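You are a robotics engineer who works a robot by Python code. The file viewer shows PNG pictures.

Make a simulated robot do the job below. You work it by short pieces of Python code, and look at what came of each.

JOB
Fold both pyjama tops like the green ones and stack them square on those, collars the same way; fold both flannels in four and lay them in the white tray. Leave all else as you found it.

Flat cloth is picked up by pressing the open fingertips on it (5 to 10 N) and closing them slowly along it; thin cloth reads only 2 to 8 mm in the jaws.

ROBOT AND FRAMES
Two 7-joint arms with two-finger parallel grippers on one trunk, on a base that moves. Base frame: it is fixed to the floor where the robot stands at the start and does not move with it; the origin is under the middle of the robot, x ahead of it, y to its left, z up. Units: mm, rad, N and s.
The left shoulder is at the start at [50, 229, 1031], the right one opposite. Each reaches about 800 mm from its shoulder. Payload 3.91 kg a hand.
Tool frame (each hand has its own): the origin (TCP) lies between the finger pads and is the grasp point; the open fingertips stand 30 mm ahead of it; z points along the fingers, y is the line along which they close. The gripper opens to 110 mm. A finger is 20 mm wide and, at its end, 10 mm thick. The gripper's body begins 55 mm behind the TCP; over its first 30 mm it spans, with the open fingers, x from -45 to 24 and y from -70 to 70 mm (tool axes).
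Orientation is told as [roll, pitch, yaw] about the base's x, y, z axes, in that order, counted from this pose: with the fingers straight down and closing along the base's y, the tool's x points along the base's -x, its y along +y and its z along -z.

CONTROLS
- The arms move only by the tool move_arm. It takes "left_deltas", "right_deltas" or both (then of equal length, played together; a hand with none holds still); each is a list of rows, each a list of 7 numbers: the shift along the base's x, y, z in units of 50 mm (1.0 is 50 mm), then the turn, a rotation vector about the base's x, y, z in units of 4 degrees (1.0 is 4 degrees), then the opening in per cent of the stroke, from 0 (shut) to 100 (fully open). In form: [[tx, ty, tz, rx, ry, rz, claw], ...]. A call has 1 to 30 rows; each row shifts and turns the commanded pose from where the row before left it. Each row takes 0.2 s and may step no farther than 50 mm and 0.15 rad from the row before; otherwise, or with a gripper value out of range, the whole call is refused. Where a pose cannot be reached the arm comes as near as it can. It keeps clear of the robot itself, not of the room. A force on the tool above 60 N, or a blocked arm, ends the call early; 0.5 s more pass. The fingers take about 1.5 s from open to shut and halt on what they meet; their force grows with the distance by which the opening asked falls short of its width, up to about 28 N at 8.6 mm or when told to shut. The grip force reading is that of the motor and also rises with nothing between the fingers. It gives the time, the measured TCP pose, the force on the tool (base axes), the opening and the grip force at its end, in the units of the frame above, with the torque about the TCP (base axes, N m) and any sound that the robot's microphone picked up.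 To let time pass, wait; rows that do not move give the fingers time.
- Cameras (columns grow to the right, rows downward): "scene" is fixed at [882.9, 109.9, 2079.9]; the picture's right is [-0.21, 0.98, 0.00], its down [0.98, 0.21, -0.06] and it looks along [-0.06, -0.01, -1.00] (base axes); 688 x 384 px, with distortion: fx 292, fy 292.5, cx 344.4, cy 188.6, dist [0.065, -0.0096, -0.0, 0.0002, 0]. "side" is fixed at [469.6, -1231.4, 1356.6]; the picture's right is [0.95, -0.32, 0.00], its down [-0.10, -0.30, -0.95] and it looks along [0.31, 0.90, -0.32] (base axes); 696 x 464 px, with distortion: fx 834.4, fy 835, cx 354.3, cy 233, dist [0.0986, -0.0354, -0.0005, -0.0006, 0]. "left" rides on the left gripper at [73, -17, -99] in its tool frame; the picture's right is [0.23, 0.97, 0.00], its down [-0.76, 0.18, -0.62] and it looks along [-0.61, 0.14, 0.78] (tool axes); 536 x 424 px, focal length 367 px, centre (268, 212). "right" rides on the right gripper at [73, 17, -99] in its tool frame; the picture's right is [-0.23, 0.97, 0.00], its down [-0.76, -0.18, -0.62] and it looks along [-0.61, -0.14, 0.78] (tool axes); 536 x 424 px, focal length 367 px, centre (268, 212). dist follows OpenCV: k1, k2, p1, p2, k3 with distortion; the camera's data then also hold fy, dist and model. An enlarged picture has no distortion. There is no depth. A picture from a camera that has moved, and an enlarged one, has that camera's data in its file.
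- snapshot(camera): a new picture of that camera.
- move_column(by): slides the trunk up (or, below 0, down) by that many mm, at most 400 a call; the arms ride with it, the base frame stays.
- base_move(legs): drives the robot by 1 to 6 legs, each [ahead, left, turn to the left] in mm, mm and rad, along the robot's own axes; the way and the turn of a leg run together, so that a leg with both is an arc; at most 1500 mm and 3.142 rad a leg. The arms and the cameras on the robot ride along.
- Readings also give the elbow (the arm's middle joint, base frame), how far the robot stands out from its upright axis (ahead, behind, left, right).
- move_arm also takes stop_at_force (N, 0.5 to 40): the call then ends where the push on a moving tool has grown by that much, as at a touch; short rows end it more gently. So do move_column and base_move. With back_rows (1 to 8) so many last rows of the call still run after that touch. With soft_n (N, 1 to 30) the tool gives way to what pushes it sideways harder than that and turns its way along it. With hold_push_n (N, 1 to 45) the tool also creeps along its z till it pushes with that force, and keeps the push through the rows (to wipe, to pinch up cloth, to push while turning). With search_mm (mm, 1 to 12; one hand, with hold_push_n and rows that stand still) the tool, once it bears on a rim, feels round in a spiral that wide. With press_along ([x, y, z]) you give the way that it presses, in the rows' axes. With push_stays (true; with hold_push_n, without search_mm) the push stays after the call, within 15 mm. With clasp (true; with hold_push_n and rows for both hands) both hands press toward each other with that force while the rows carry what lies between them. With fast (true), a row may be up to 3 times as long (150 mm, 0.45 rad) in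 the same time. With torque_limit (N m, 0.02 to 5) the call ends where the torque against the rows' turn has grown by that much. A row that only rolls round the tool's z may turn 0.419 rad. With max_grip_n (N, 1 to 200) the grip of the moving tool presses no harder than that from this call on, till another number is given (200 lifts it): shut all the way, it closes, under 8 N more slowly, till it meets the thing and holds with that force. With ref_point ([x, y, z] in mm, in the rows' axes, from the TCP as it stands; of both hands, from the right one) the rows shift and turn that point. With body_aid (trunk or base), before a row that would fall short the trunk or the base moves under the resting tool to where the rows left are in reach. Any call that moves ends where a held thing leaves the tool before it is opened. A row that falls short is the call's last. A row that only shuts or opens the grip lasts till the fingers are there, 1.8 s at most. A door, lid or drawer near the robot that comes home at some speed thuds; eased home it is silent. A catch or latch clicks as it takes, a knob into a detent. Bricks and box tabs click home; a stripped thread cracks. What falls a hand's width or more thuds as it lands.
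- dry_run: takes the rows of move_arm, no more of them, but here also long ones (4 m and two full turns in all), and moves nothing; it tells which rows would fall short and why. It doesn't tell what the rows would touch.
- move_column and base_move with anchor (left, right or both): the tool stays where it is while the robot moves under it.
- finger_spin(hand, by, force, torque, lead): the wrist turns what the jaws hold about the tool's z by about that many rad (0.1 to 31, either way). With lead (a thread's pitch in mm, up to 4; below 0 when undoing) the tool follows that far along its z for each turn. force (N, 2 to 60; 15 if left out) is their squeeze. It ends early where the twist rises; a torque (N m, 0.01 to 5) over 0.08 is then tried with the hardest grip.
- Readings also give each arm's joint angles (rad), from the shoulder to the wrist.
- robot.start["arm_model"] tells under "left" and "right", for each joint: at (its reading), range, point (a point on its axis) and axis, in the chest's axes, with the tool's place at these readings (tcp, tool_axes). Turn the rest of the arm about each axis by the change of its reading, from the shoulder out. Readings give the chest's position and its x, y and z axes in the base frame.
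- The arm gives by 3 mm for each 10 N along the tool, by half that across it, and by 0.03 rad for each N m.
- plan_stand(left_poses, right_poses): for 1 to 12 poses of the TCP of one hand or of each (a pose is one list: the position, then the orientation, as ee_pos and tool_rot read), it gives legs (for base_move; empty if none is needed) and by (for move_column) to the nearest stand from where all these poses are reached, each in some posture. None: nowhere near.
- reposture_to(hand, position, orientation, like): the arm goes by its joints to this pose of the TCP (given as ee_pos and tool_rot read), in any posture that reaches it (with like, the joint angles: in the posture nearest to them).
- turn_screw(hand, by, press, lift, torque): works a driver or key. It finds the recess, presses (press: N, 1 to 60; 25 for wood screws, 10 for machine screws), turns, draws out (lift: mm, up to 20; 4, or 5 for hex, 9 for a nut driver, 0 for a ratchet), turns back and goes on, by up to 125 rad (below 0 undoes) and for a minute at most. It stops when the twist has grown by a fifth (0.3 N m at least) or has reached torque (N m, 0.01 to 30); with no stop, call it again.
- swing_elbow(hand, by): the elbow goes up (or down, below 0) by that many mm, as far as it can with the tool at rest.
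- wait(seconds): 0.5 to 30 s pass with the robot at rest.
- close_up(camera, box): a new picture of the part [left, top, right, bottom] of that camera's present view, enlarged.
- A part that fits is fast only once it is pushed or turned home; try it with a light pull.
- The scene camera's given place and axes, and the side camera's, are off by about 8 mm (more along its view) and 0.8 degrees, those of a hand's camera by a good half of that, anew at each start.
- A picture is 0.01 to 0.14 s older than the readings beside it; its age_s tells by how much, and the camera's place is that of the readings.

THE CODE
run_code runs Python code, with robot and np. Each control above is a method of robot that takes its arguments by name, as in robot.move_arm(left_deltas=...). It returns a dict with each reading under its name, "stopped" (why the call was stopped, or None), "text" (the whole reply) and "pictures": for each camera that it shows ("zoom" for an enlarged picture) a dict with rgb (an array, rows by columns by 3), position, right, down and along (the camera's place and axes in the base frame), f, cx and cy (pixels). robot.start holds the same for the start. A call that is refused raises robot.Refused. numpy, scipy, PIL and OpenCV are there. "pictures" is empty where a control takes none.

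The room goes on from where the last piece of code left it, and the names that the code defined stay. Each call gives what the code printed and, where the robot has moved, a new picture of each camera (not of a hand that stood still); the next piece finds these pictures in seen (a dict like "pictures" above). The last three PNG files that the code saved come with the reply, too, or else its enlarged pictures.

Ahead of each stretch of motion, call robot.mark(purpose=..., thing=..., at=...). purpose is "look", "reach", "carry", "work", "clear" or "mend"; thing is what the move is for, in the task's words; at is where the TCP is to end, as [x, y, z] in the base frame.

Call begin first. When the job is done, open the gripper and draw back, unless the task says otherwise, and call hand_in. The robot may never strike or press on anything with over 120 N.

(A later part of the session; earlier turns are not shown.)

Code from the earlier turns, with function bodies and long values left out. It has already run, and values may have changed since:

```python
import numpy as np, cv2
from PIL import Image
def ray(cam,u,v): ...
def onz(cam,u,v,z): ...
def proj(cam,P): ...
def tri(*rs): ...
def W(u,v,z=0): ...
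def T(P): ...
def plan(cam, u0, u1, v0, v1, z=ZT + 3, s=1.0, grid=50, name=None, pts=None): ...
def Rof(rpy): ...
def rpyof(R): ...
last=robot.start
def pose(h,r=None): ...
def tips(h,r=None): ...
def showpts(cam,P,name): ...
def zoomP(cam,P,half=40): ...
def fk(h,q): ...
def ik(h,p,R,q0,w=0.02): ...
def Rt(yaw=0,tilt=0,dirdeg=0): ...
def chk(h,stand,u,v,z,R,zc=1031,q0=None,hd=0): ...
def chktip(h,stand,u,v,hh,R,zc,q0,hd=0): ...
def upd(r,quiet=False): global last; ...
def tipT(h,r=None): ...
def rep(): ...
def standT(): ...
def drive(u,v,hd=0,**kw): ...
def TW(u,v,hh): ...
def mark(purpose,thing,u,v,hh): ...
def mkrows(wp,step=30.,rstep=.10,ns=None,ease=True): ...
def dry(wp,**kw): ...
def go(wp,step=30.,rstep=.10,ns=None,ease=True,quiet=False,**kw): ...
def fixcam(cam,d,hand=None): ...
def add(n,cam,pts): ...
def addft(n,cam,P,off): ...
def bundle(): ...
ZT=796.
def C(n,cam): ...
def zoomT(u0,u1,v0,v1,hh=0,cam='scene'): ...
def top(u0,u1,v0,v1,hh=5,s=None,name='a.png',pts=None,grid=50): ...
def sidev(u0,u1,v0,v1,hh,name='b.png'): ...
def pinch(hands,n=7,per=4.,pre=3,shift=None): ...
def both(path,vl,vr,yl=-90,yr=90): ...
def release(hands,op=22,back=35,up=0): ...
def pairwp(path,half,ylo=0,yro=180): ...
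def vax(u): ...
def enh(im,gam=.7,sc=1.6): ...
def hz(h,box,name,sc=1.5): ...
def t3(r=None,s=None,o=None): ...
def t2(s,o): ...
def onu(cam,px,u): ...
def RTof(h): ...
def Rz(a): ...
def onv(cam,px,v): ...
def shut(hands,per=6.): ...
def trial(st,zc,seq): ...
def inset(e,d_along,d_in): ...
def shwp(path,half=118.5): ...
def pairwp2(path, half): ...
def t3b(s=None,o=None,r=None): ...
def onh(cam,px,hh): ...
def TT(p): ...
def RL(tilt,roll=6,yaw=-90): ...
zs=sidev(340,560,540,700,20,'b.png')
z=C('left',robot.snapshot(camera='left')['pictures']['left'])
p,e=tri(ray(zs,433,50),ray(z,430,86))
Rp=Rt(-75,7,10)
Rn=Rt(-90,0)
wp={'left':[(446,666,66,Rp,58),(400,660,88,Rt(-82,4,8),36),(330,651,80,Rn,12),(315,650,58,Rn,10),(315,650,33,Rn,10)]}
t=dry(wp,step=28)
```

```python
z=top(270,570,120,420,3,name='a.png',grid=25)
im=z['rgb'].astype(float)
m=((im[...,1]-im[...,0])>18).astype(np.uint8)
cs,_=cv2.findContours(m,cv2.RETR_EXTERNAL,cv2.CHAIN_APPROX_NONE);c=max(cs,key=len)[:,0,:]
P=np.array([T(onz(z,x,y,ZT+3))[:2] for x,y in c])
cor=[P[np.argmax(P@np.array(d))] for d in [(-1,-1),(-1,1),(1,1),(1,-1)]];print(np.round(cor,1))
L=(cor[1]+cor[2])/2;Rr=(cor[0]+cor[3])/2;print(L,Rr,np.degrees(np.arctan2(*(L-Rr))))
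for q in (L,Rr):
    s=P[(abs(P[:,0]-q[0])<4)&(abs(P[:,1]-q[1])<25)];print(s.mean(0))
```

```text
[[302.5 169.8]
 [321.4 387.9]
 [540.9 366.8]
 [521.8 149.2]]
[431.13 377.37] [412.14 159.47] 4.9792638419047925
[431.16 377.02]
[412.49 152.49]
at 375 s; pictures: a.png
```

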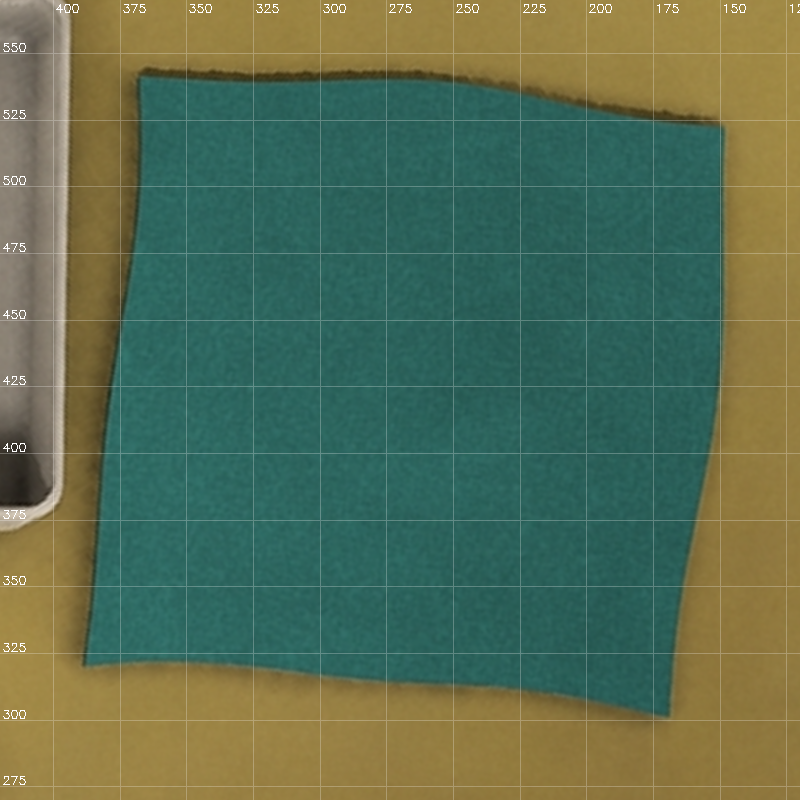

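```python
wp={'left':[(345,645,62,Rt(-90,0),14),(358,570,88,Rt(-91,0),26),(405,420,85,Rt(-94,0),42),(429.5,361,45,Rt(-95,0),46),(429.5,359,10,Rt(-95,0),46)],
    'right':[(280,62,136,None,46),(325,100,118,None,46),(388,152,82,None,46),(413,170,44,Rt(85,0),46),(413,171,8,Rt(85,0),46)]}
t=dry(wp,step=38)
if 'every row is in reach' in t:
    mark('reach','teal flannel',429.5,359,8)
    go(wp,step=38)
    a=robot.snapshot(camera='left')['pictures']['left'];b=robot.snapshot(camera='right')['pictures']['right']
    Image.fromarray(np.hstack([enh(a['rgb'],sc=1.5),enh(b['rgb'],sc=1.5)])).save('h.png')
    sidev(290,560,140,400,10,'b.png')
```

```text
12 rows: left hand would fall short: row 11 (row 11: joint 4 at its end (1 is at the shoulder); short by 10.0 mm and 0.0 rad; the last pose is in reach with the trunk moved by -50.0 mm; with body_aid the robot looks for a place from which the rows are in reach)
at 375 s; pictures: scene, side
```

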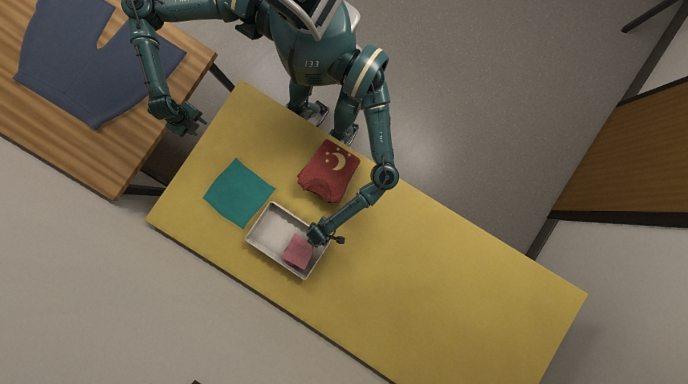

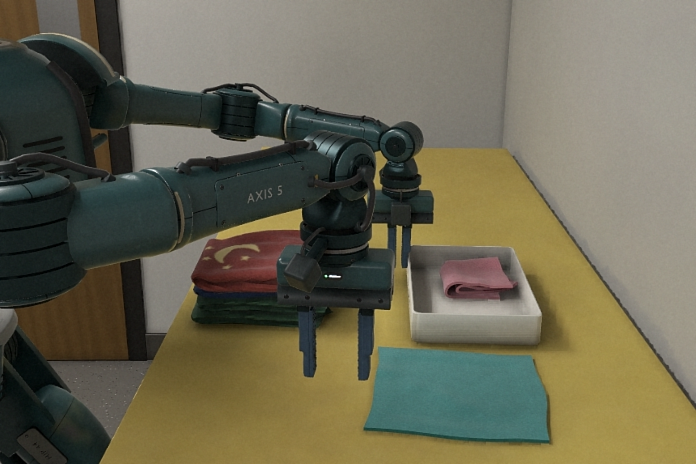

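```python
print([l for l in robot.start['text'].split('\n') if 'stands out' in l or 'chest' in l or 'trunk' in l][:6])
z=robot.close_up(camera='scene',box=[230,20,400,170])['pictures']['zoom'];Image.fromarray(enh(z['rgb'],sc=1.5)).save('a.png')
z=robot.close_up(camera='side',box=[0,250,260,464])['pictures']['zoom'];Image.fromarray(enh(z['rgb'],sc=1.5)).save('b.png')
```

```text
['trunk travel left (down, up): [-251.0, 252.0]', 'stands out: [580.0, 300.0, 360.0, 580.0]', 'chest position: [0.2, -0.1, 1031.2]', 'chest axes: [[1.0, 0.0, 0.0], [0.0, 1.0, 0.0], [0.0, 0.0, 1.0]]']
at 375 s; pictures: a.png, b.png
```

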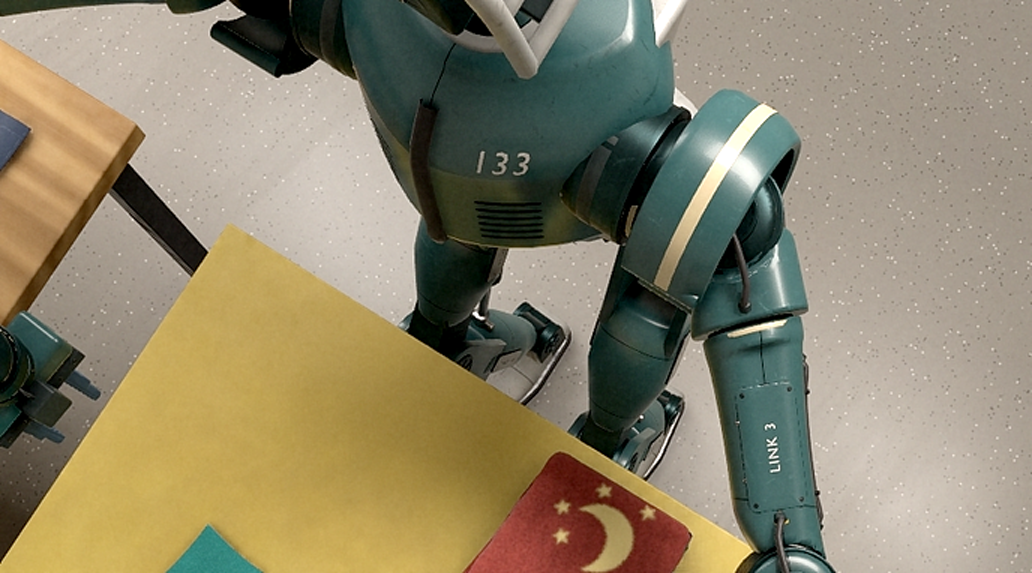

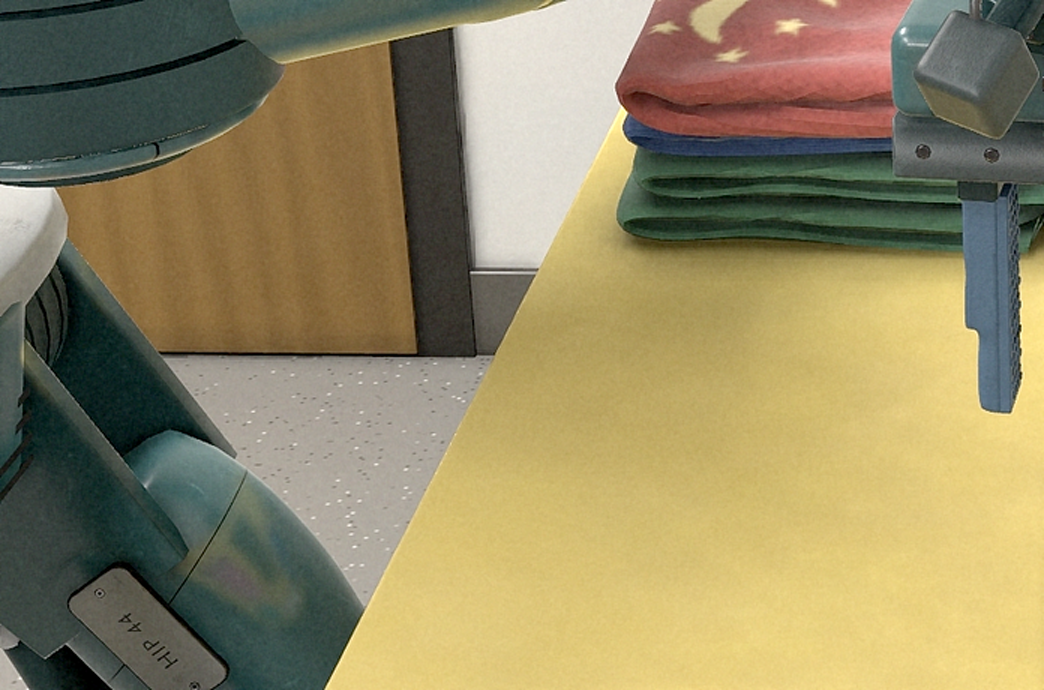

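```python
mark('reach','teal flannel',429.5,359,8)
go({'left':[(345,645,62,Rt(-90,0),14),(342,560,90,Rt(-91,0),28),(345,470,92,Rt(-93,0),40)],
    'right':[(278,62,136,None,46),(295,95,118,None,46),(315,130,96,None,46)]},step=40,quiet=True)
drive(-156,304)
wp={'left':[(415,400,78,Rt(-95,0),46),(429.5,361,42,Rt(-95,0),46),(429.5,359,10,Rt(-95,0),46)],
    'right':[(395,158,74,None,46),(413,170,41,Rt(85,0),46),(413,171,8,Rt(85,0),46)]}
t=dry(wp,step=32)
if 'every row is in reach' in t:
    go(wp,step=32)
    a=robot.snapshot(camera='left')['pictures']['left'];b=robot.snapshot(camera='right')['pictures']['right']
    Image.fromarray(np.hstack([enh(a['rgb'],sc=1.5),enh(b['rgb'],sc=1.5)])).save('h.png')
    sidev(290,560,140,400,10,'b.png')
```

```text
t 378.5 stopped: None | base [-155.57  303.22    0.26]
  left tip [391.9 467.1  91.7] z [ 0.  0. -1.] y [ 1.   -0.06  0.  ] w 40.9 g 0.1 F [0.2 0.4 0.2] q [ 1.39  0.52 -1.38  1.34  1.39 -1.62 -0.83]
  right tip [359.3 126.9  95.9] z [ 0.  0. -1.] y [-1.   0.1 -0. ] w 44.5 g 0.0 F [ 0.  -0.1  0.2] q [ 1.58  0.63 -1.67  1.53  1.58 -1.47 -0.58]
7 rows: every row is in reach
t 380.2 stopped: None | base [-155.35  303.19    0.26]
  left tip [430.  358.4  10.1] z [ 0.  0. -1.] y [ 1.   -0.08  0.  ] w 45.0 g 0.1 F [0.1 0.4 0.2] q [ 1.3   0.09 -1.42  0.83  1.29 -1.48 -0.93]
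  right tip [412.9 171.1   7.7] z [ 0.  0. -1.] y [-1.    0.09  0.  ] w 44.5 g 0.0 F [0.3 0.  0.2] q [ 1.4   0.36 -1.68  1.1   1.51 -1.35 -0.72]
  > left joints allow a turn about the tool's z of: [2.094, -4.014]
  > right joints allow a turn about the tool's z of: [3.665, -2.269]
at 380 s; pictures: scene, right, left, side, h.png, b.png
```

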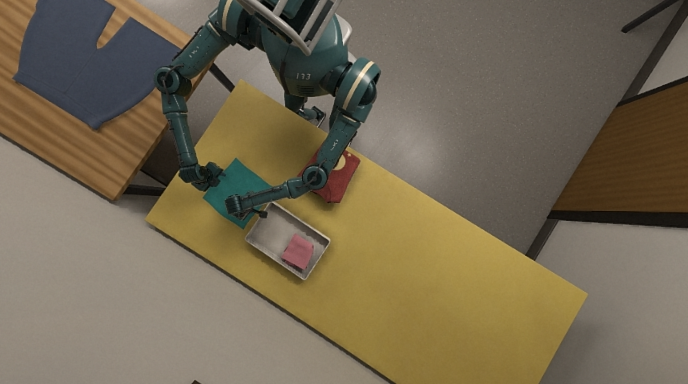

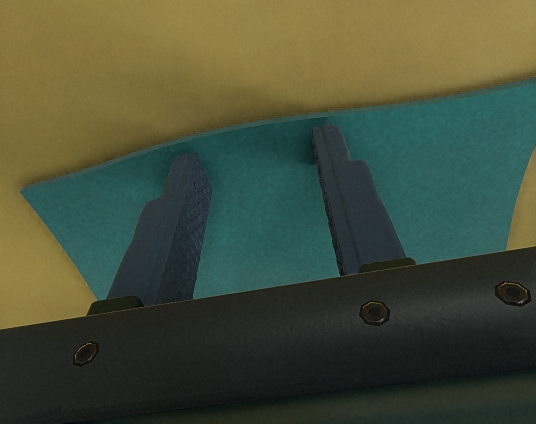

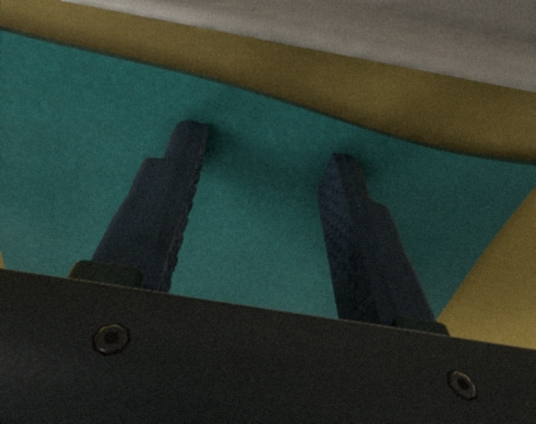

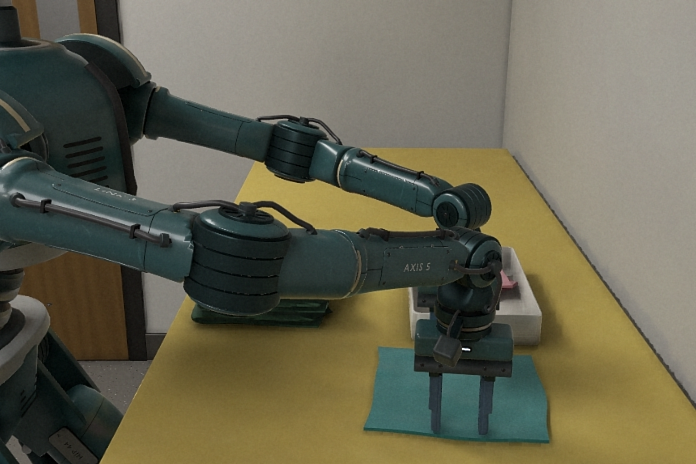

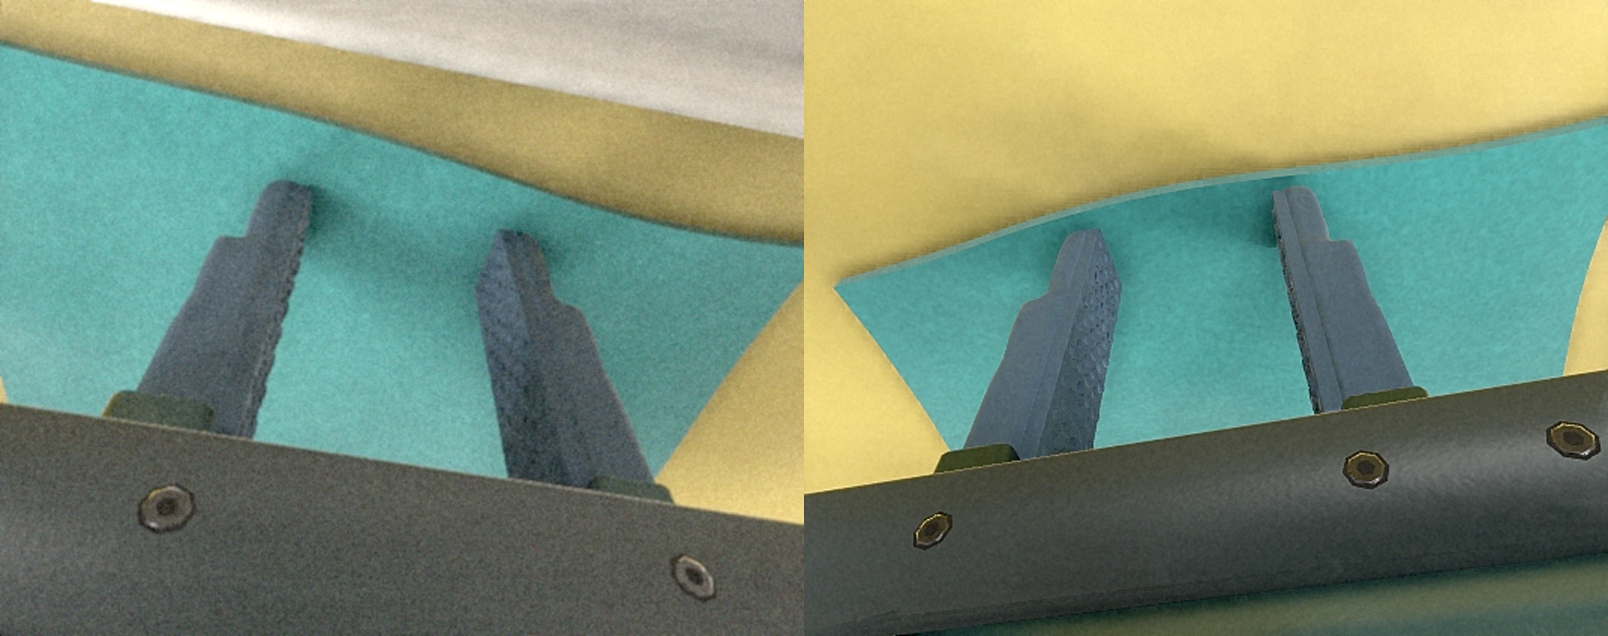

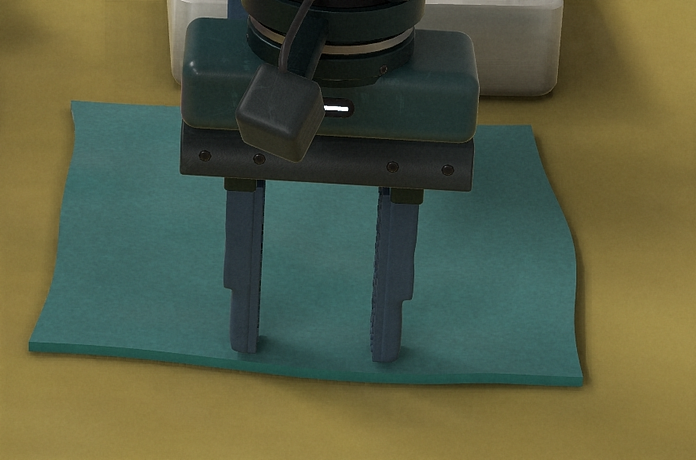

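```python
zs=sidev(290,560,140,400,10,'b.png')
a=onz(zs,29,343,ZT+3.2);b=onz(zs,582,377,ZT+3.2);print(TT(a),TT(b),TT((a+b)/2))
print('fingers',onv(zs,(244,353),162),onv(zs,(386,362),158))
zr=C('right',robot.snapshot(camera='right')['pictures']['right']);print('R far corner',TT(onz(zr,21,191,ZT+3.2)))
zl=C('left',robot.snapshot(camera='left')['pictures']['left']);print('L far edge',TT(onz(zl,533,170,ZT+3.2)),TT(onz(zl,445,312,ZT+3.2)),'near',TT(onz(zl,3,262,ZT+3.2)))
print('R near edge',TT(onz(zr,533,150,ZT+3.2)),TT(onz(zr,507,248,ZT+3.2)),'far',TT(onz(zr,95,298,ZT+3.2)))
```

```text
[300.8 175.6   3.2] [521.3 156.    3.2] [411.1 165.8   3.2]
fingers [387.04 162.     8.37] [443.39 158.     7.62]
R far corner [525.2 158.7   3.2]
L far edge [541.2 370.1   3.2] [548.2 274.9   3.2] near [310.  279.3   3.2]
R near edge [303.4 208.5   3.2] [308.9 268.4   3.2] far [538.4 235.9   3.2]
at 380 s; pictures: b.png
```

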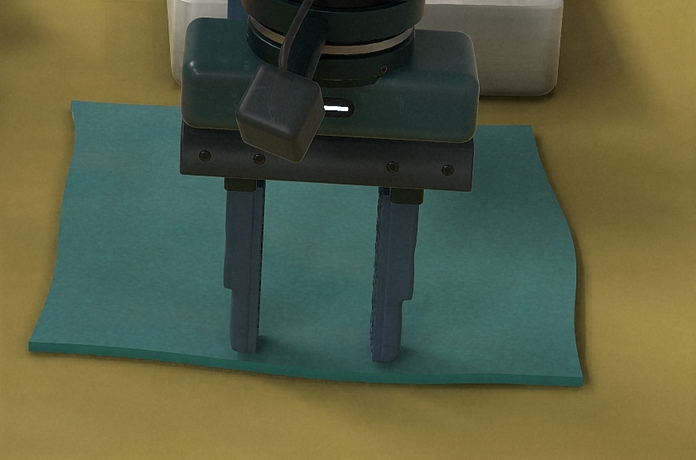

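```python
mark('work','teal flannel',429.5,359,6)
go({'left':[(429.5,359.5,8.5,None,46)],'right':[(410.7,172.5,6,None,46)]},ease=False,quiet=True)
pinch(['left','right'],n=7,per=5.5,pre=2)
a=robot.snapshot(camera='left')['pictures']['left'];b=robot.snapshot(camera='right')['pictures']['right']
Image.fromarray(np.hstack([enh(a['rgb'],sc=1.5),enh(b['rgb'],sc=1.5)])).save('h.png')
sidev(290,560,140,400,10,'b.png')
```

```text
t 389.2 stopped: None | base [-155.35  303.19    0.26]
  left tip [429.  359.1   7.2] z [-0. -0. -1.] y [ 1.   -0.09  0.  ] w 4.6 g 28.4 F [0.2 0.7 7. ] q [ 1.29  0.09 -1.42  0.82  1.28 -1.47 -0.94]
  right tip [410.5 173.4   4.5] z [ 0.01  0.   -1.  ] y [-1.    0.09 -0.01] w 6.3 g 5.8 F [0.2 0.9 6.9] q [ 1.41  0.36 -1.7   1.11  1.52 -1.33 -0.71]
  > left joints allow a turn about the tool's z of: [2.094, -4.014]
  > right joints allow a turn about the tool's z of: [3.665, -2.269]
at 389 s; pictures: scene, right, left, side, h.png, b.png
```

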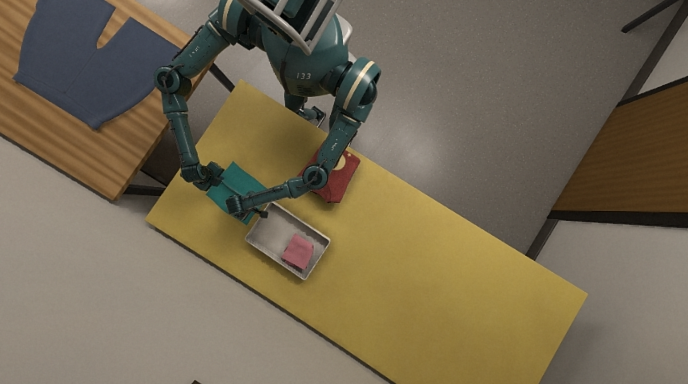

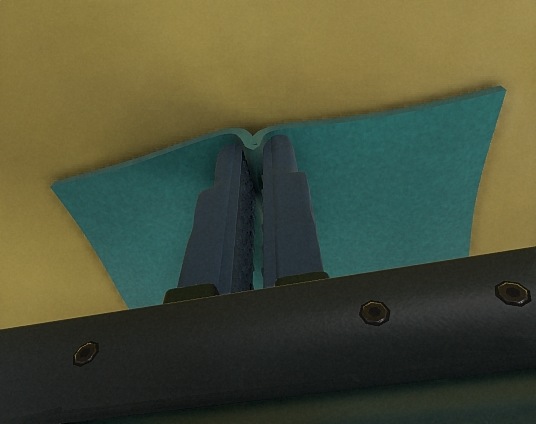

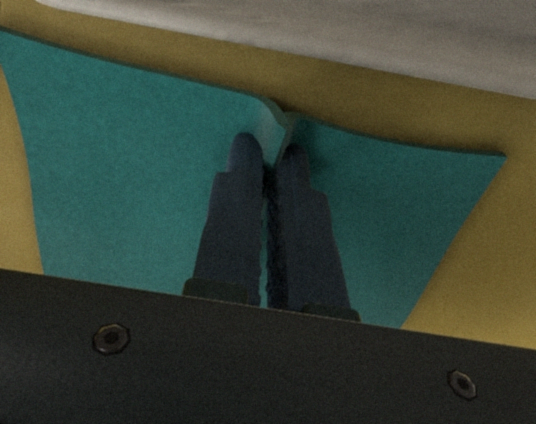

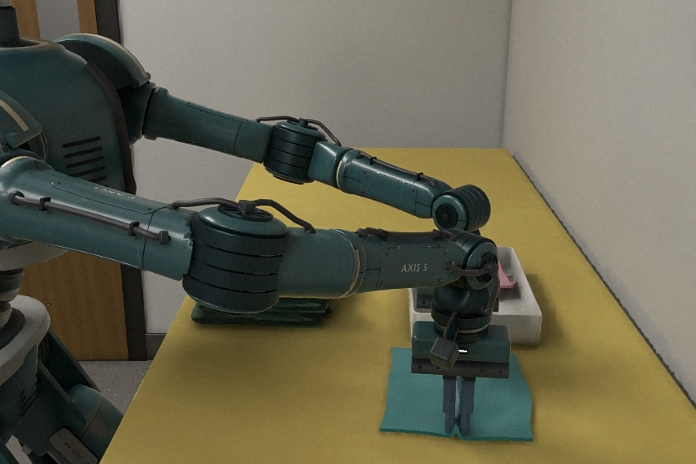

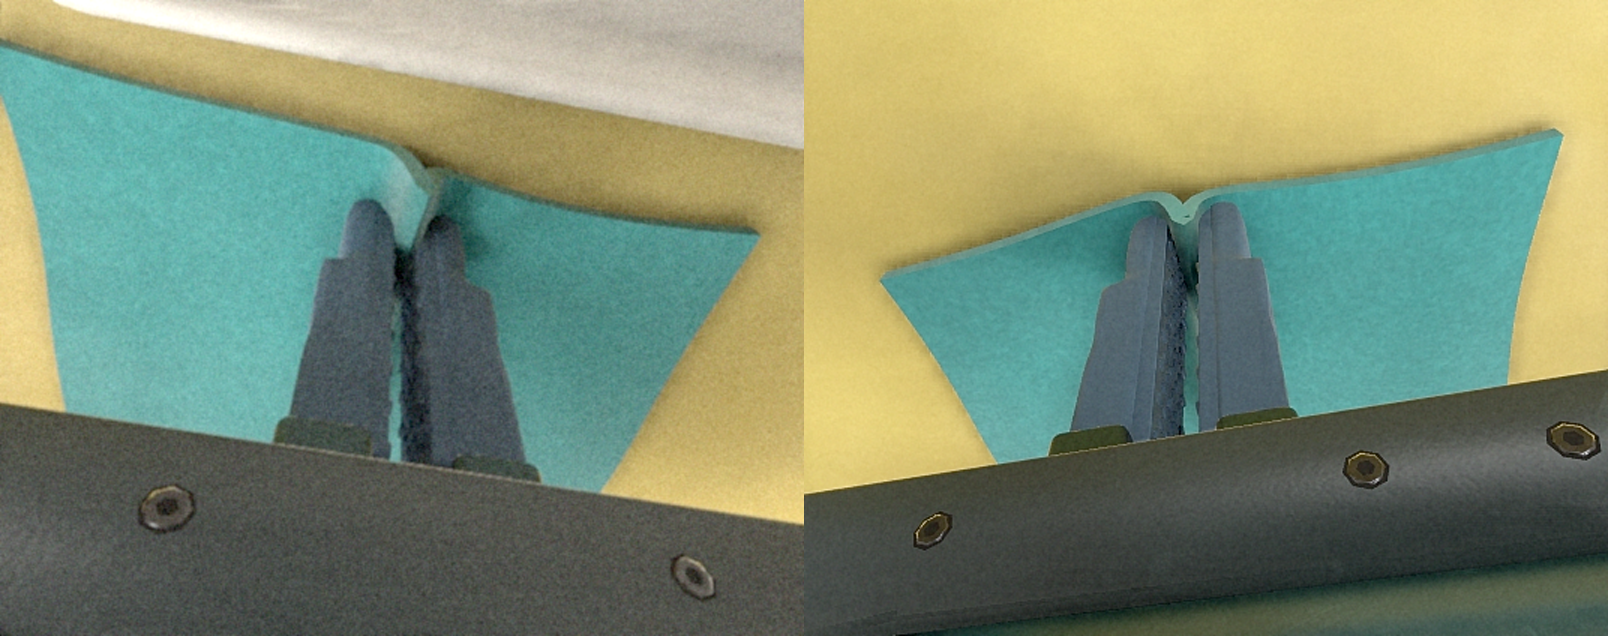

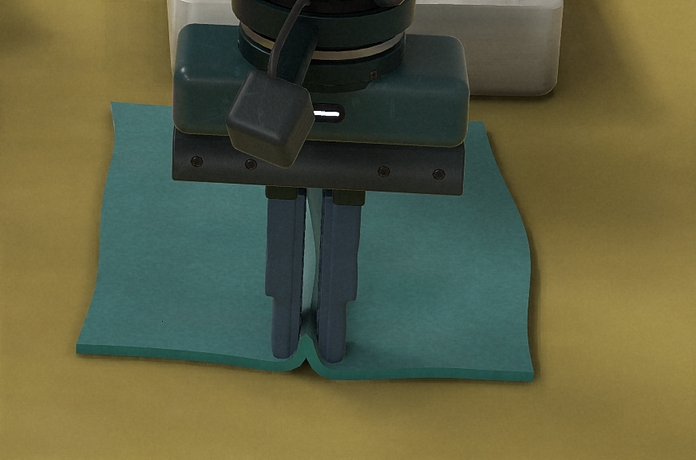

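```python
def pr(path,half=92.9):
    wp={'left':[],'right':[]}
    for (u,v,hh,ya,t) in path:
        d=np.array([-np.sin(np.radians(ya)),np.cos(np.radians(ya))])*half
        wp['left'].append((u+d[0],v+d[1],hh+1.5,Rt(ya-90,t,ya),0));wp['right'].append((u-d[0],v-d[1],hh-.5,Rt(ya+90,t,ya),0))
    return wp
w1=pr([(420,265,40,-5.3,1),(422,255,85,-3,6),(424,243,112,-1,13)])
w2=pr([(408,239,95,0,21),(376,238,81,0,28),(340,238,68,0,32),(310,238,54,0,33),(287,238,37,0,33),(270,238,17,0,33)])
t=dry({h:w1[h]+w2[h] for h in w1},step=20)
if 'every row is in reach' in t:
    mark('work','teal flannel',270,331,18)
    r=go(w1,step=22)
    if last['left_gripper_width']>3 and last['right_gripper_width']>3 and not r['stopped']:
        sidev(300,560,140,400,60,'c.png')
        go(w2,step=19)
    sidev(200,460,120,380,20,'b.png')
    a=robot.snapshot(camera='left')['pictures']['left'];b=robot.snapshot(camera='right')['pictures']['right']
    Image.fromarray(np.hstack([enh(a['rgb'],sc=1.5),enh(b['rgb'],sc=1.5)])).save('h.png')
```

```text
17 rows: every row is in reach
t 391.3 stopped: None | base [-155.35  303.19    0.26]
  left tip [425.7 336.3 110.5] z [ 0.23 -0.   -0.97] y [ 0.97 -0.02  0.23] w 4.6 g 27.6 F [ 0.4 -0.2 -0.5] q [ 1.42  0.22 -1.4   1.23  1.2  -1.53 -0.59]
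  right tip [422.4 149.3 107. ] z [ 0.21 -0.   -0.98] y [-0.98  0.01 -0.21] w 6.1 g 4.6 F [ 0.   0.9 -0.3] q [ 1.59  0.54 -1.67  1.43  1.43 -1.35 -0.64]
  > left joints allow a turn about the tool's z of: [2.443, -4.189]
  > right joints allow a turn about the tool's z of: [3.665, -2.269]
t 394.1 stopped: None | base [-155.35  303.19    0.26]
  left tip [269.3 330.8  18.1] z [ 0.54  0.   -0.84] y [ 0.84 -0.01  0.54] w 4.6 g 28.0 F [ 0.2 -0.9  0.7] q [ 1.17  0.39 -1.68  2.03  0.56 -1.58  0.11]
  right tip [270.  144.9  16.7] z [ 0.55 -0.   -0.84] y [-0.84  0.   -0.55] w 5.9 g 4.3 F [ 0.2  2.2 -0.8] q [ 1.36  0.81 -1.9   2.24  0.54 -1.31  0.11]
  > left joints allow a turn about the tool's z of: [3.84, -3.84]
  > right joints allow a turn about the tool's z of: [4.363, -3.665]
at 394 s; pictures: scene, right, left, side, c.png, b.png, h.png
```

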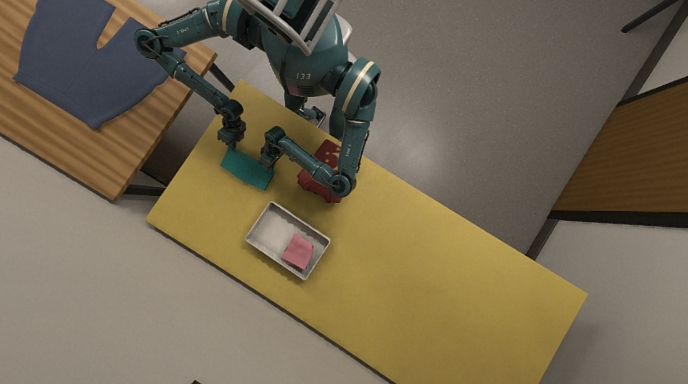

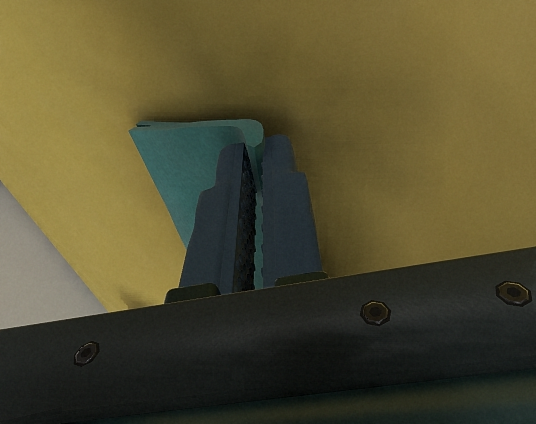

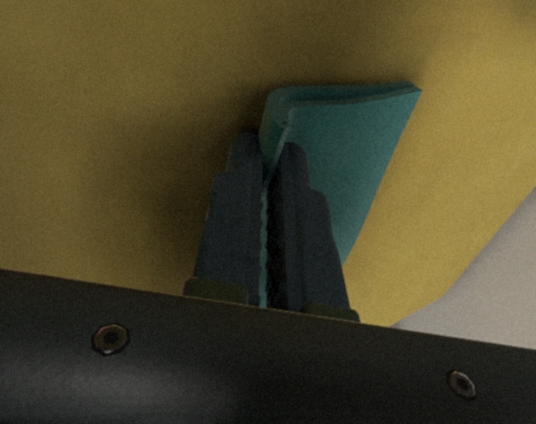

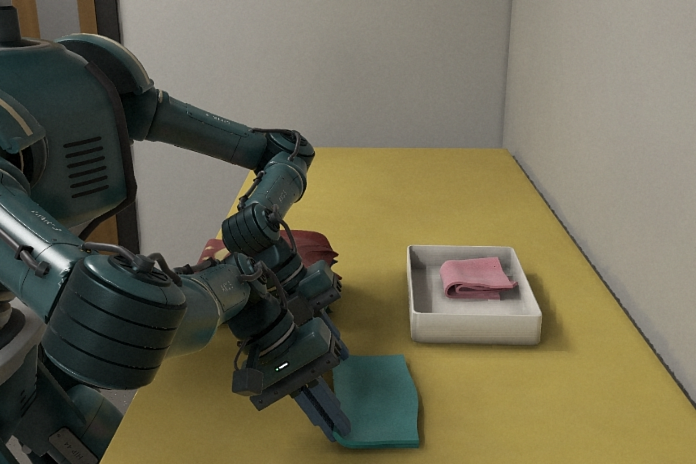

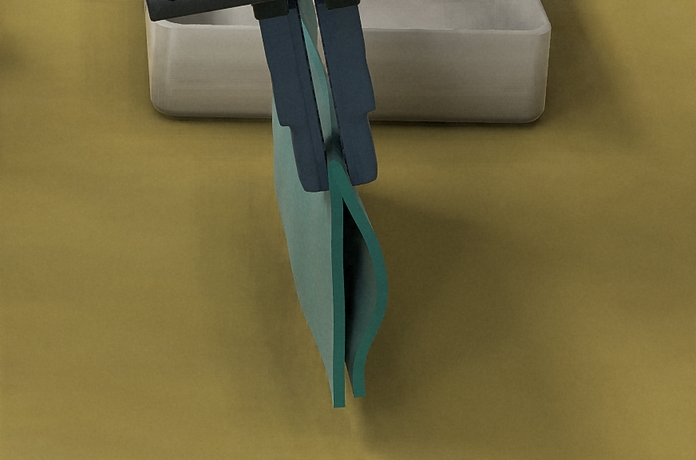

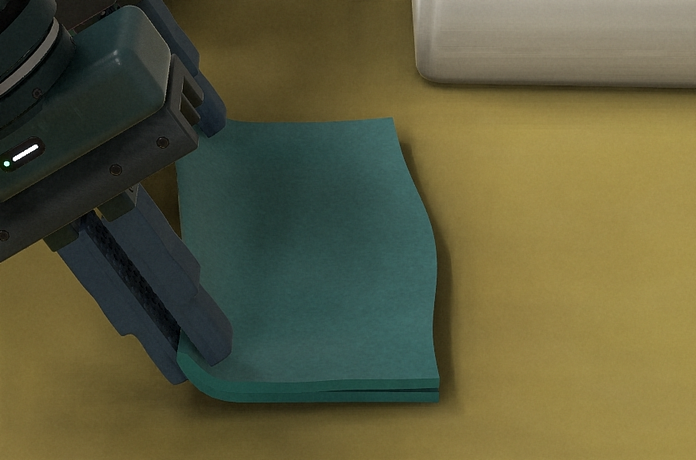

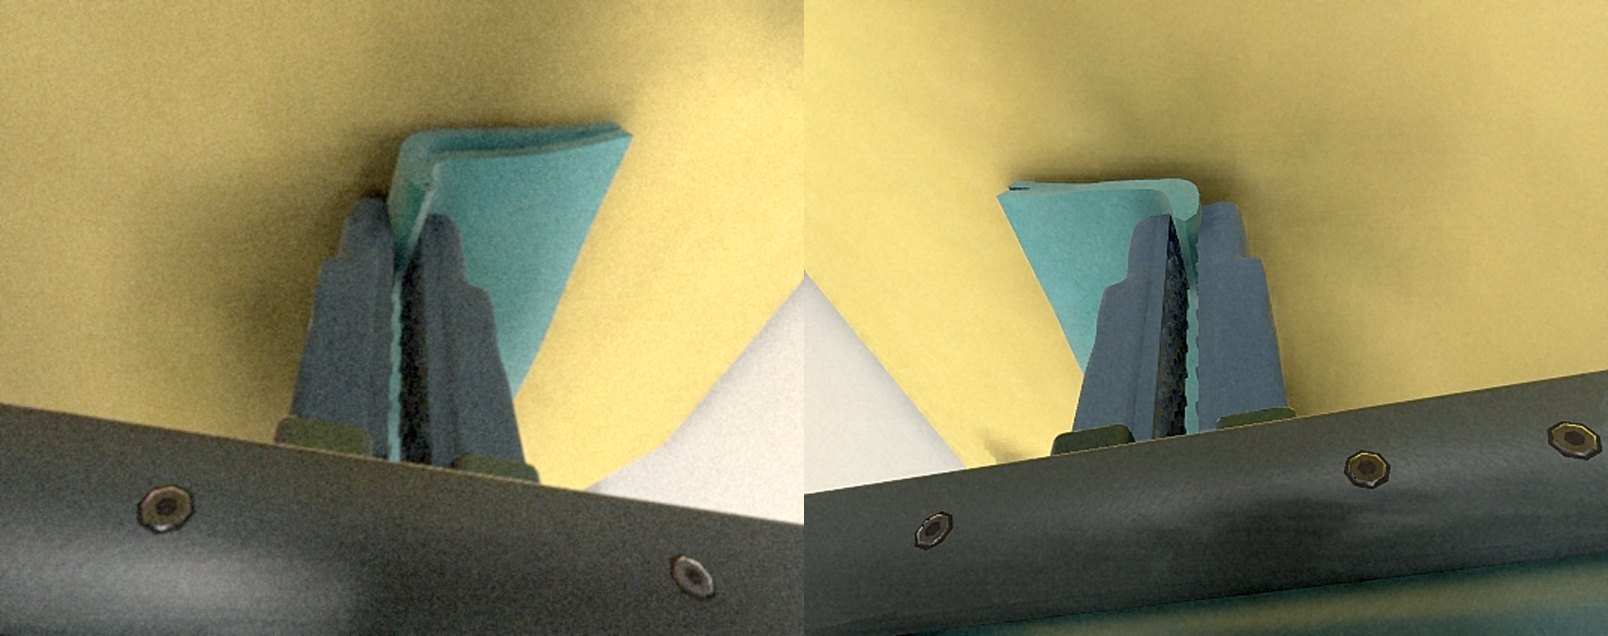

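```python
wp={'left':[(254,331,42,Rt(-90,28),24),(252,322,70,Rt(-80,15),30),(264,268,82,Rt(-35,4),62),(273,239,58,Rt(0,0),88)],
    'right':[(254,145,41,Rt(90,28),24),(244,134,72,Rt(90,18),24),(205,75,120,Rt(90,6),36),(170,25,145,Rt(90,0),46)]}
t=dry(wp,step=30,rstep=.13)
if 'every row is in reach' in t:
    mark('clear','teal flannel',254,331,42)
    release(['left','right'],24)
    mark('reach','teal flannel',273,239,58)
    go(wp,step=30,rstep=.13)
    sidev(200,460,120,380,20,'b.png')
    top(180,460,80,420,8,name='a.png',grid=25)
    hz('left',[0,0,536,424],'h.png',1.6)
```

```text
16 rows: every row is in reach
t 398.9 stopped: None | base [-155.35  303.19    0.26]
  left tip [272.6 239.   58.1] z [-0.01 -0.   -1.  ] y [-0.  1.  0.] w 88.7 g 0.0 F [0.1 0.5 0.3] q [ 1.19  0.03 -1.32  1.44  1.16 -1.74  1.32]
  right tip [170.5  24.8 144.5] z [-0.  0. -1.] y [-1.  0.  0.] w 44.8 g 0.0 F [0.1 0.5 0.1] q [ 1.72  1.3  -1.66  2.32  1.64 -1.58 -0.55]
  > left joints allow a turn about the tool's z of: [4.363, -1.745]
  > right joints allow a turn about the tool's z of: [3.491, -2.443]
at 399 s; pictures: scene, right, left, side, b.png, a.png, h.png
```

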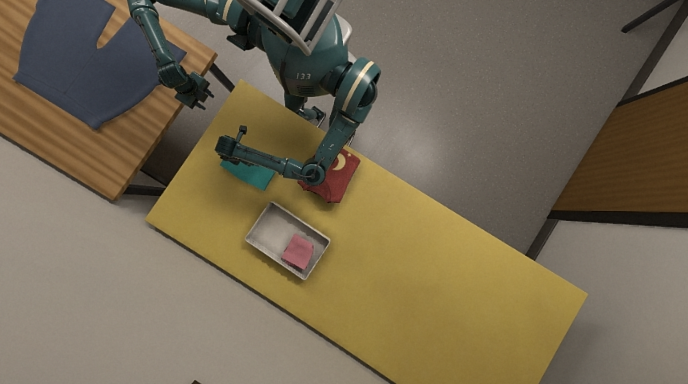

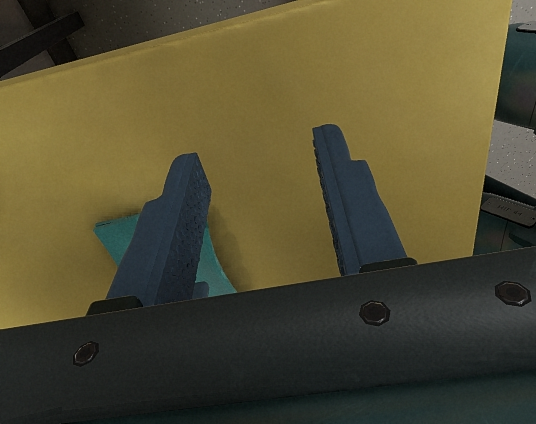

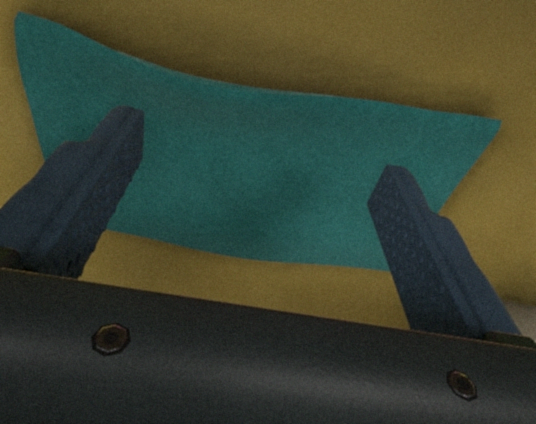

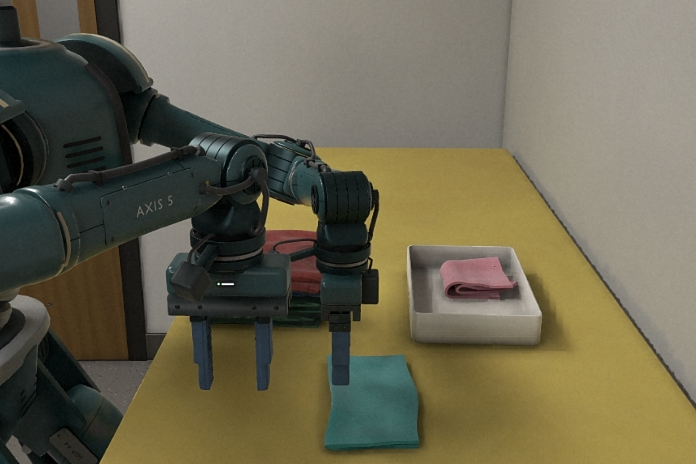

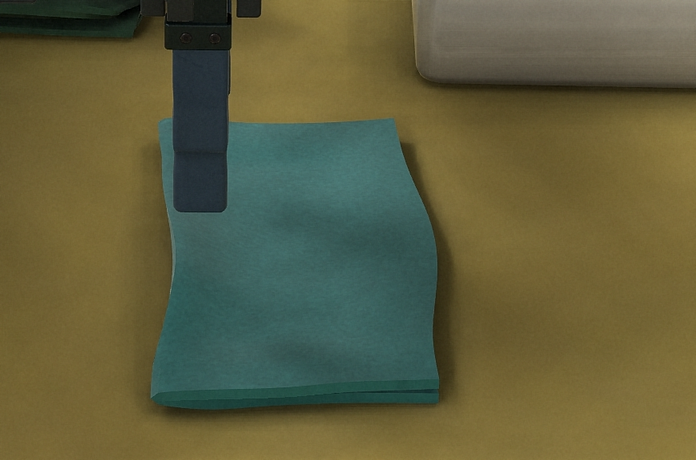

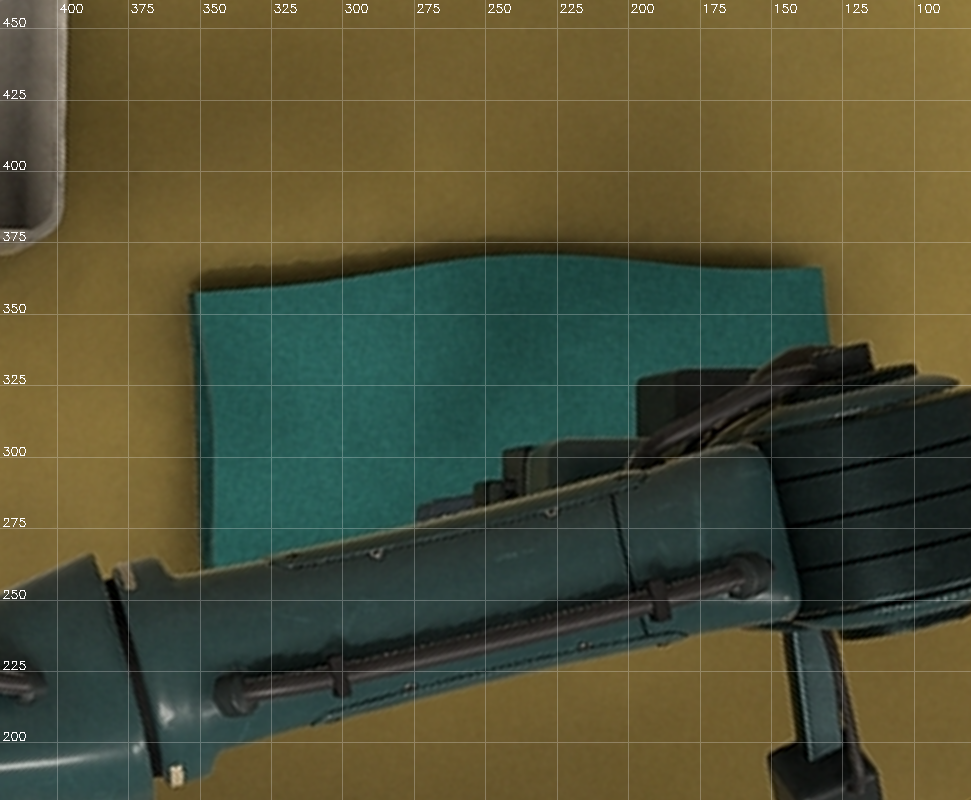

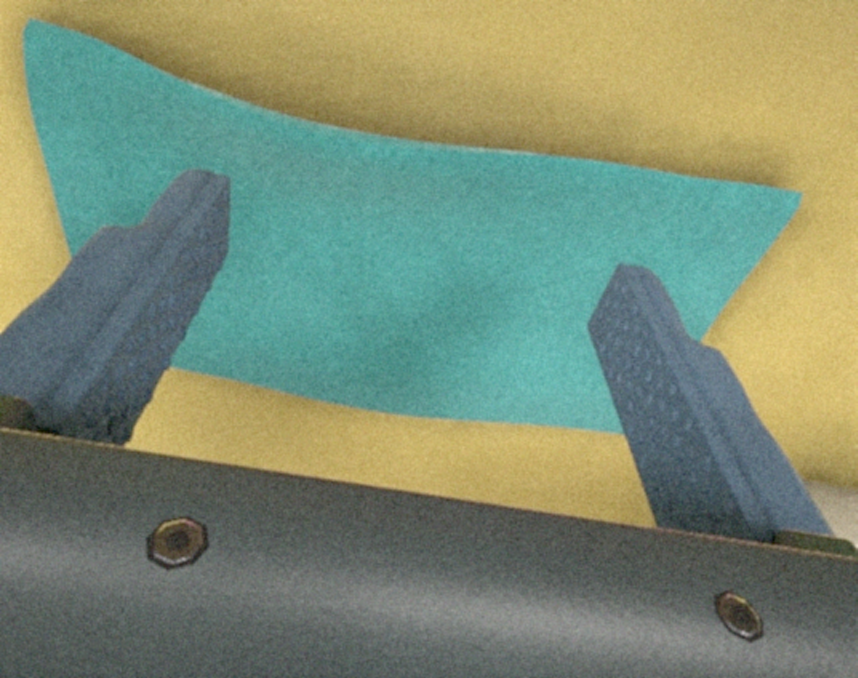

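```python
z=C('left',robot.snapshot(camera='left')['pictures']['left'])
for nm,(x,y) in dict(cR=(17,12),cL=(501,121),f1=(130,55),fM=(260,89),f2=(380,102),n1=(108,231),n2=(250,259),n3=(388,270),eR=(42,160),eL=(441,214)).items():
    print(nm,[TT(onz(z,x,y,ZT+hh)) for hh in (7,12)])
zs=sidev(200,460,120,380,20,'b.png')
for nm,px in dict(nr=(152,398),fr=(439,382),fl=(394,120),nl=(160,122),m=(172,270)).items(): print(nm,[TT(onz(zs,*px,ZT+hh)) for hh in (7,12)])
print(tri(ray(zs,152,398),ray(z,17,12))[0]@np.eye(3),TT(tri(ray(zs,152,398),ray(z,17,12))[0]),TT(tri(ray(zs,161,121),ray(z,501,121))[0]))
```

```text
cR [array([255.2, 128. ,   7. ]), array([253.7, 130.7,  12. ])]
cL [array([249.5, 356.6,   7. ]), array([248.1, 352.8,  12. ])]
f1 [array([261.6, 174.4,   7. ]), array([259.9, 175.8,  12. ])]
fM [array([262.6, 234.8,   7. ]), array([260.9, 234.5,  12. ])]
f2 [array([254.9, 293.1,   7. ]), array([253.4, 291.1,  12. ])]
n1 [array([372.4, 162.6,   7. ]), array([367.5, 164.3,  12. ])]
n2 [array([375.5, 254.1,   7. ]), array([370.6, 253.2,  12. ])]
n3 [array([363.5, 348.4,   7. ]), array([358.9, 344.8,  12. ])]
eR [array([328.3, 129. ,   7. ]), array([324.7, 131.7,  12. ])]
eL [array([310.7, 358.3,   7. ]), array([307.5, 354.4,  12. ])]
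nr [array([255.6, 128. ,   7. ]), array([256. , 120.3,  12. ])]
fr [array([366. , 141.7,   7. ]), array([365.5, 133.9,  12. ])]
fl [array([357.1, 362.4,   7. ]), array([356.6, 352.6,  12. ])]
nl [array([247.6, 357.5,   7. ]), array([248.1, 347.7,  12. ])]
m [array([259.1, 223.2,   7. ]), array([259.5, 214.7,  12. ])]
[ 713.92 -421.77  802.95] [255.4 128.    7. ] [248.6 354.8   9.1]
at 399 s; pictures: b.png
```

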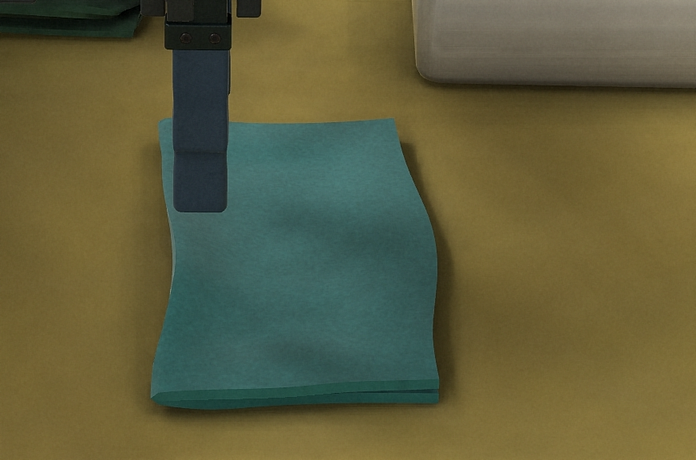

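```python
mark('reach','teal flannel',280,242,9)
go({'left':[(280,242,11.5,Rt(2,0),88)]},step=25,quiet=True)
mark('work','teal flannel',280,242,9)
pinch(['left'],n=10,per=5.,pre=3)
sidev(200,460,120,380,20,'b.png')
hz('left',[0,0,536,424],'h.png',1.6)
top(180,460,80,420,8,name='a.png',grid=25)
```

```text
t 407.8 stopped: None | base [-155.35  303.19    0.26]
  left tip [280.9 241.    9.8] z [ 0. -0. -1.] y [-0.04  1.   -0.  ] w 14.8 g 28.2 F [-0.4  0.5 10.3] q [ 1.12  0.04 -1.36  1.38  1.09 -1.65  1.3 ]
  right tip [170.   24.9 144.6] z [-0.  0. -1.] y [-1.  0.  0.] w 44.8 g 0.0 F [0.1 0.1 0.2] q [ 1.72  1.3  -1.66  2.32  1.64 -1.58 -0.55]
  > left joints allow a turn about the tool's z of: [4.363, -2.094]
at 408 s; pictures: scene, left, side, b.png, h.png, a.png
```

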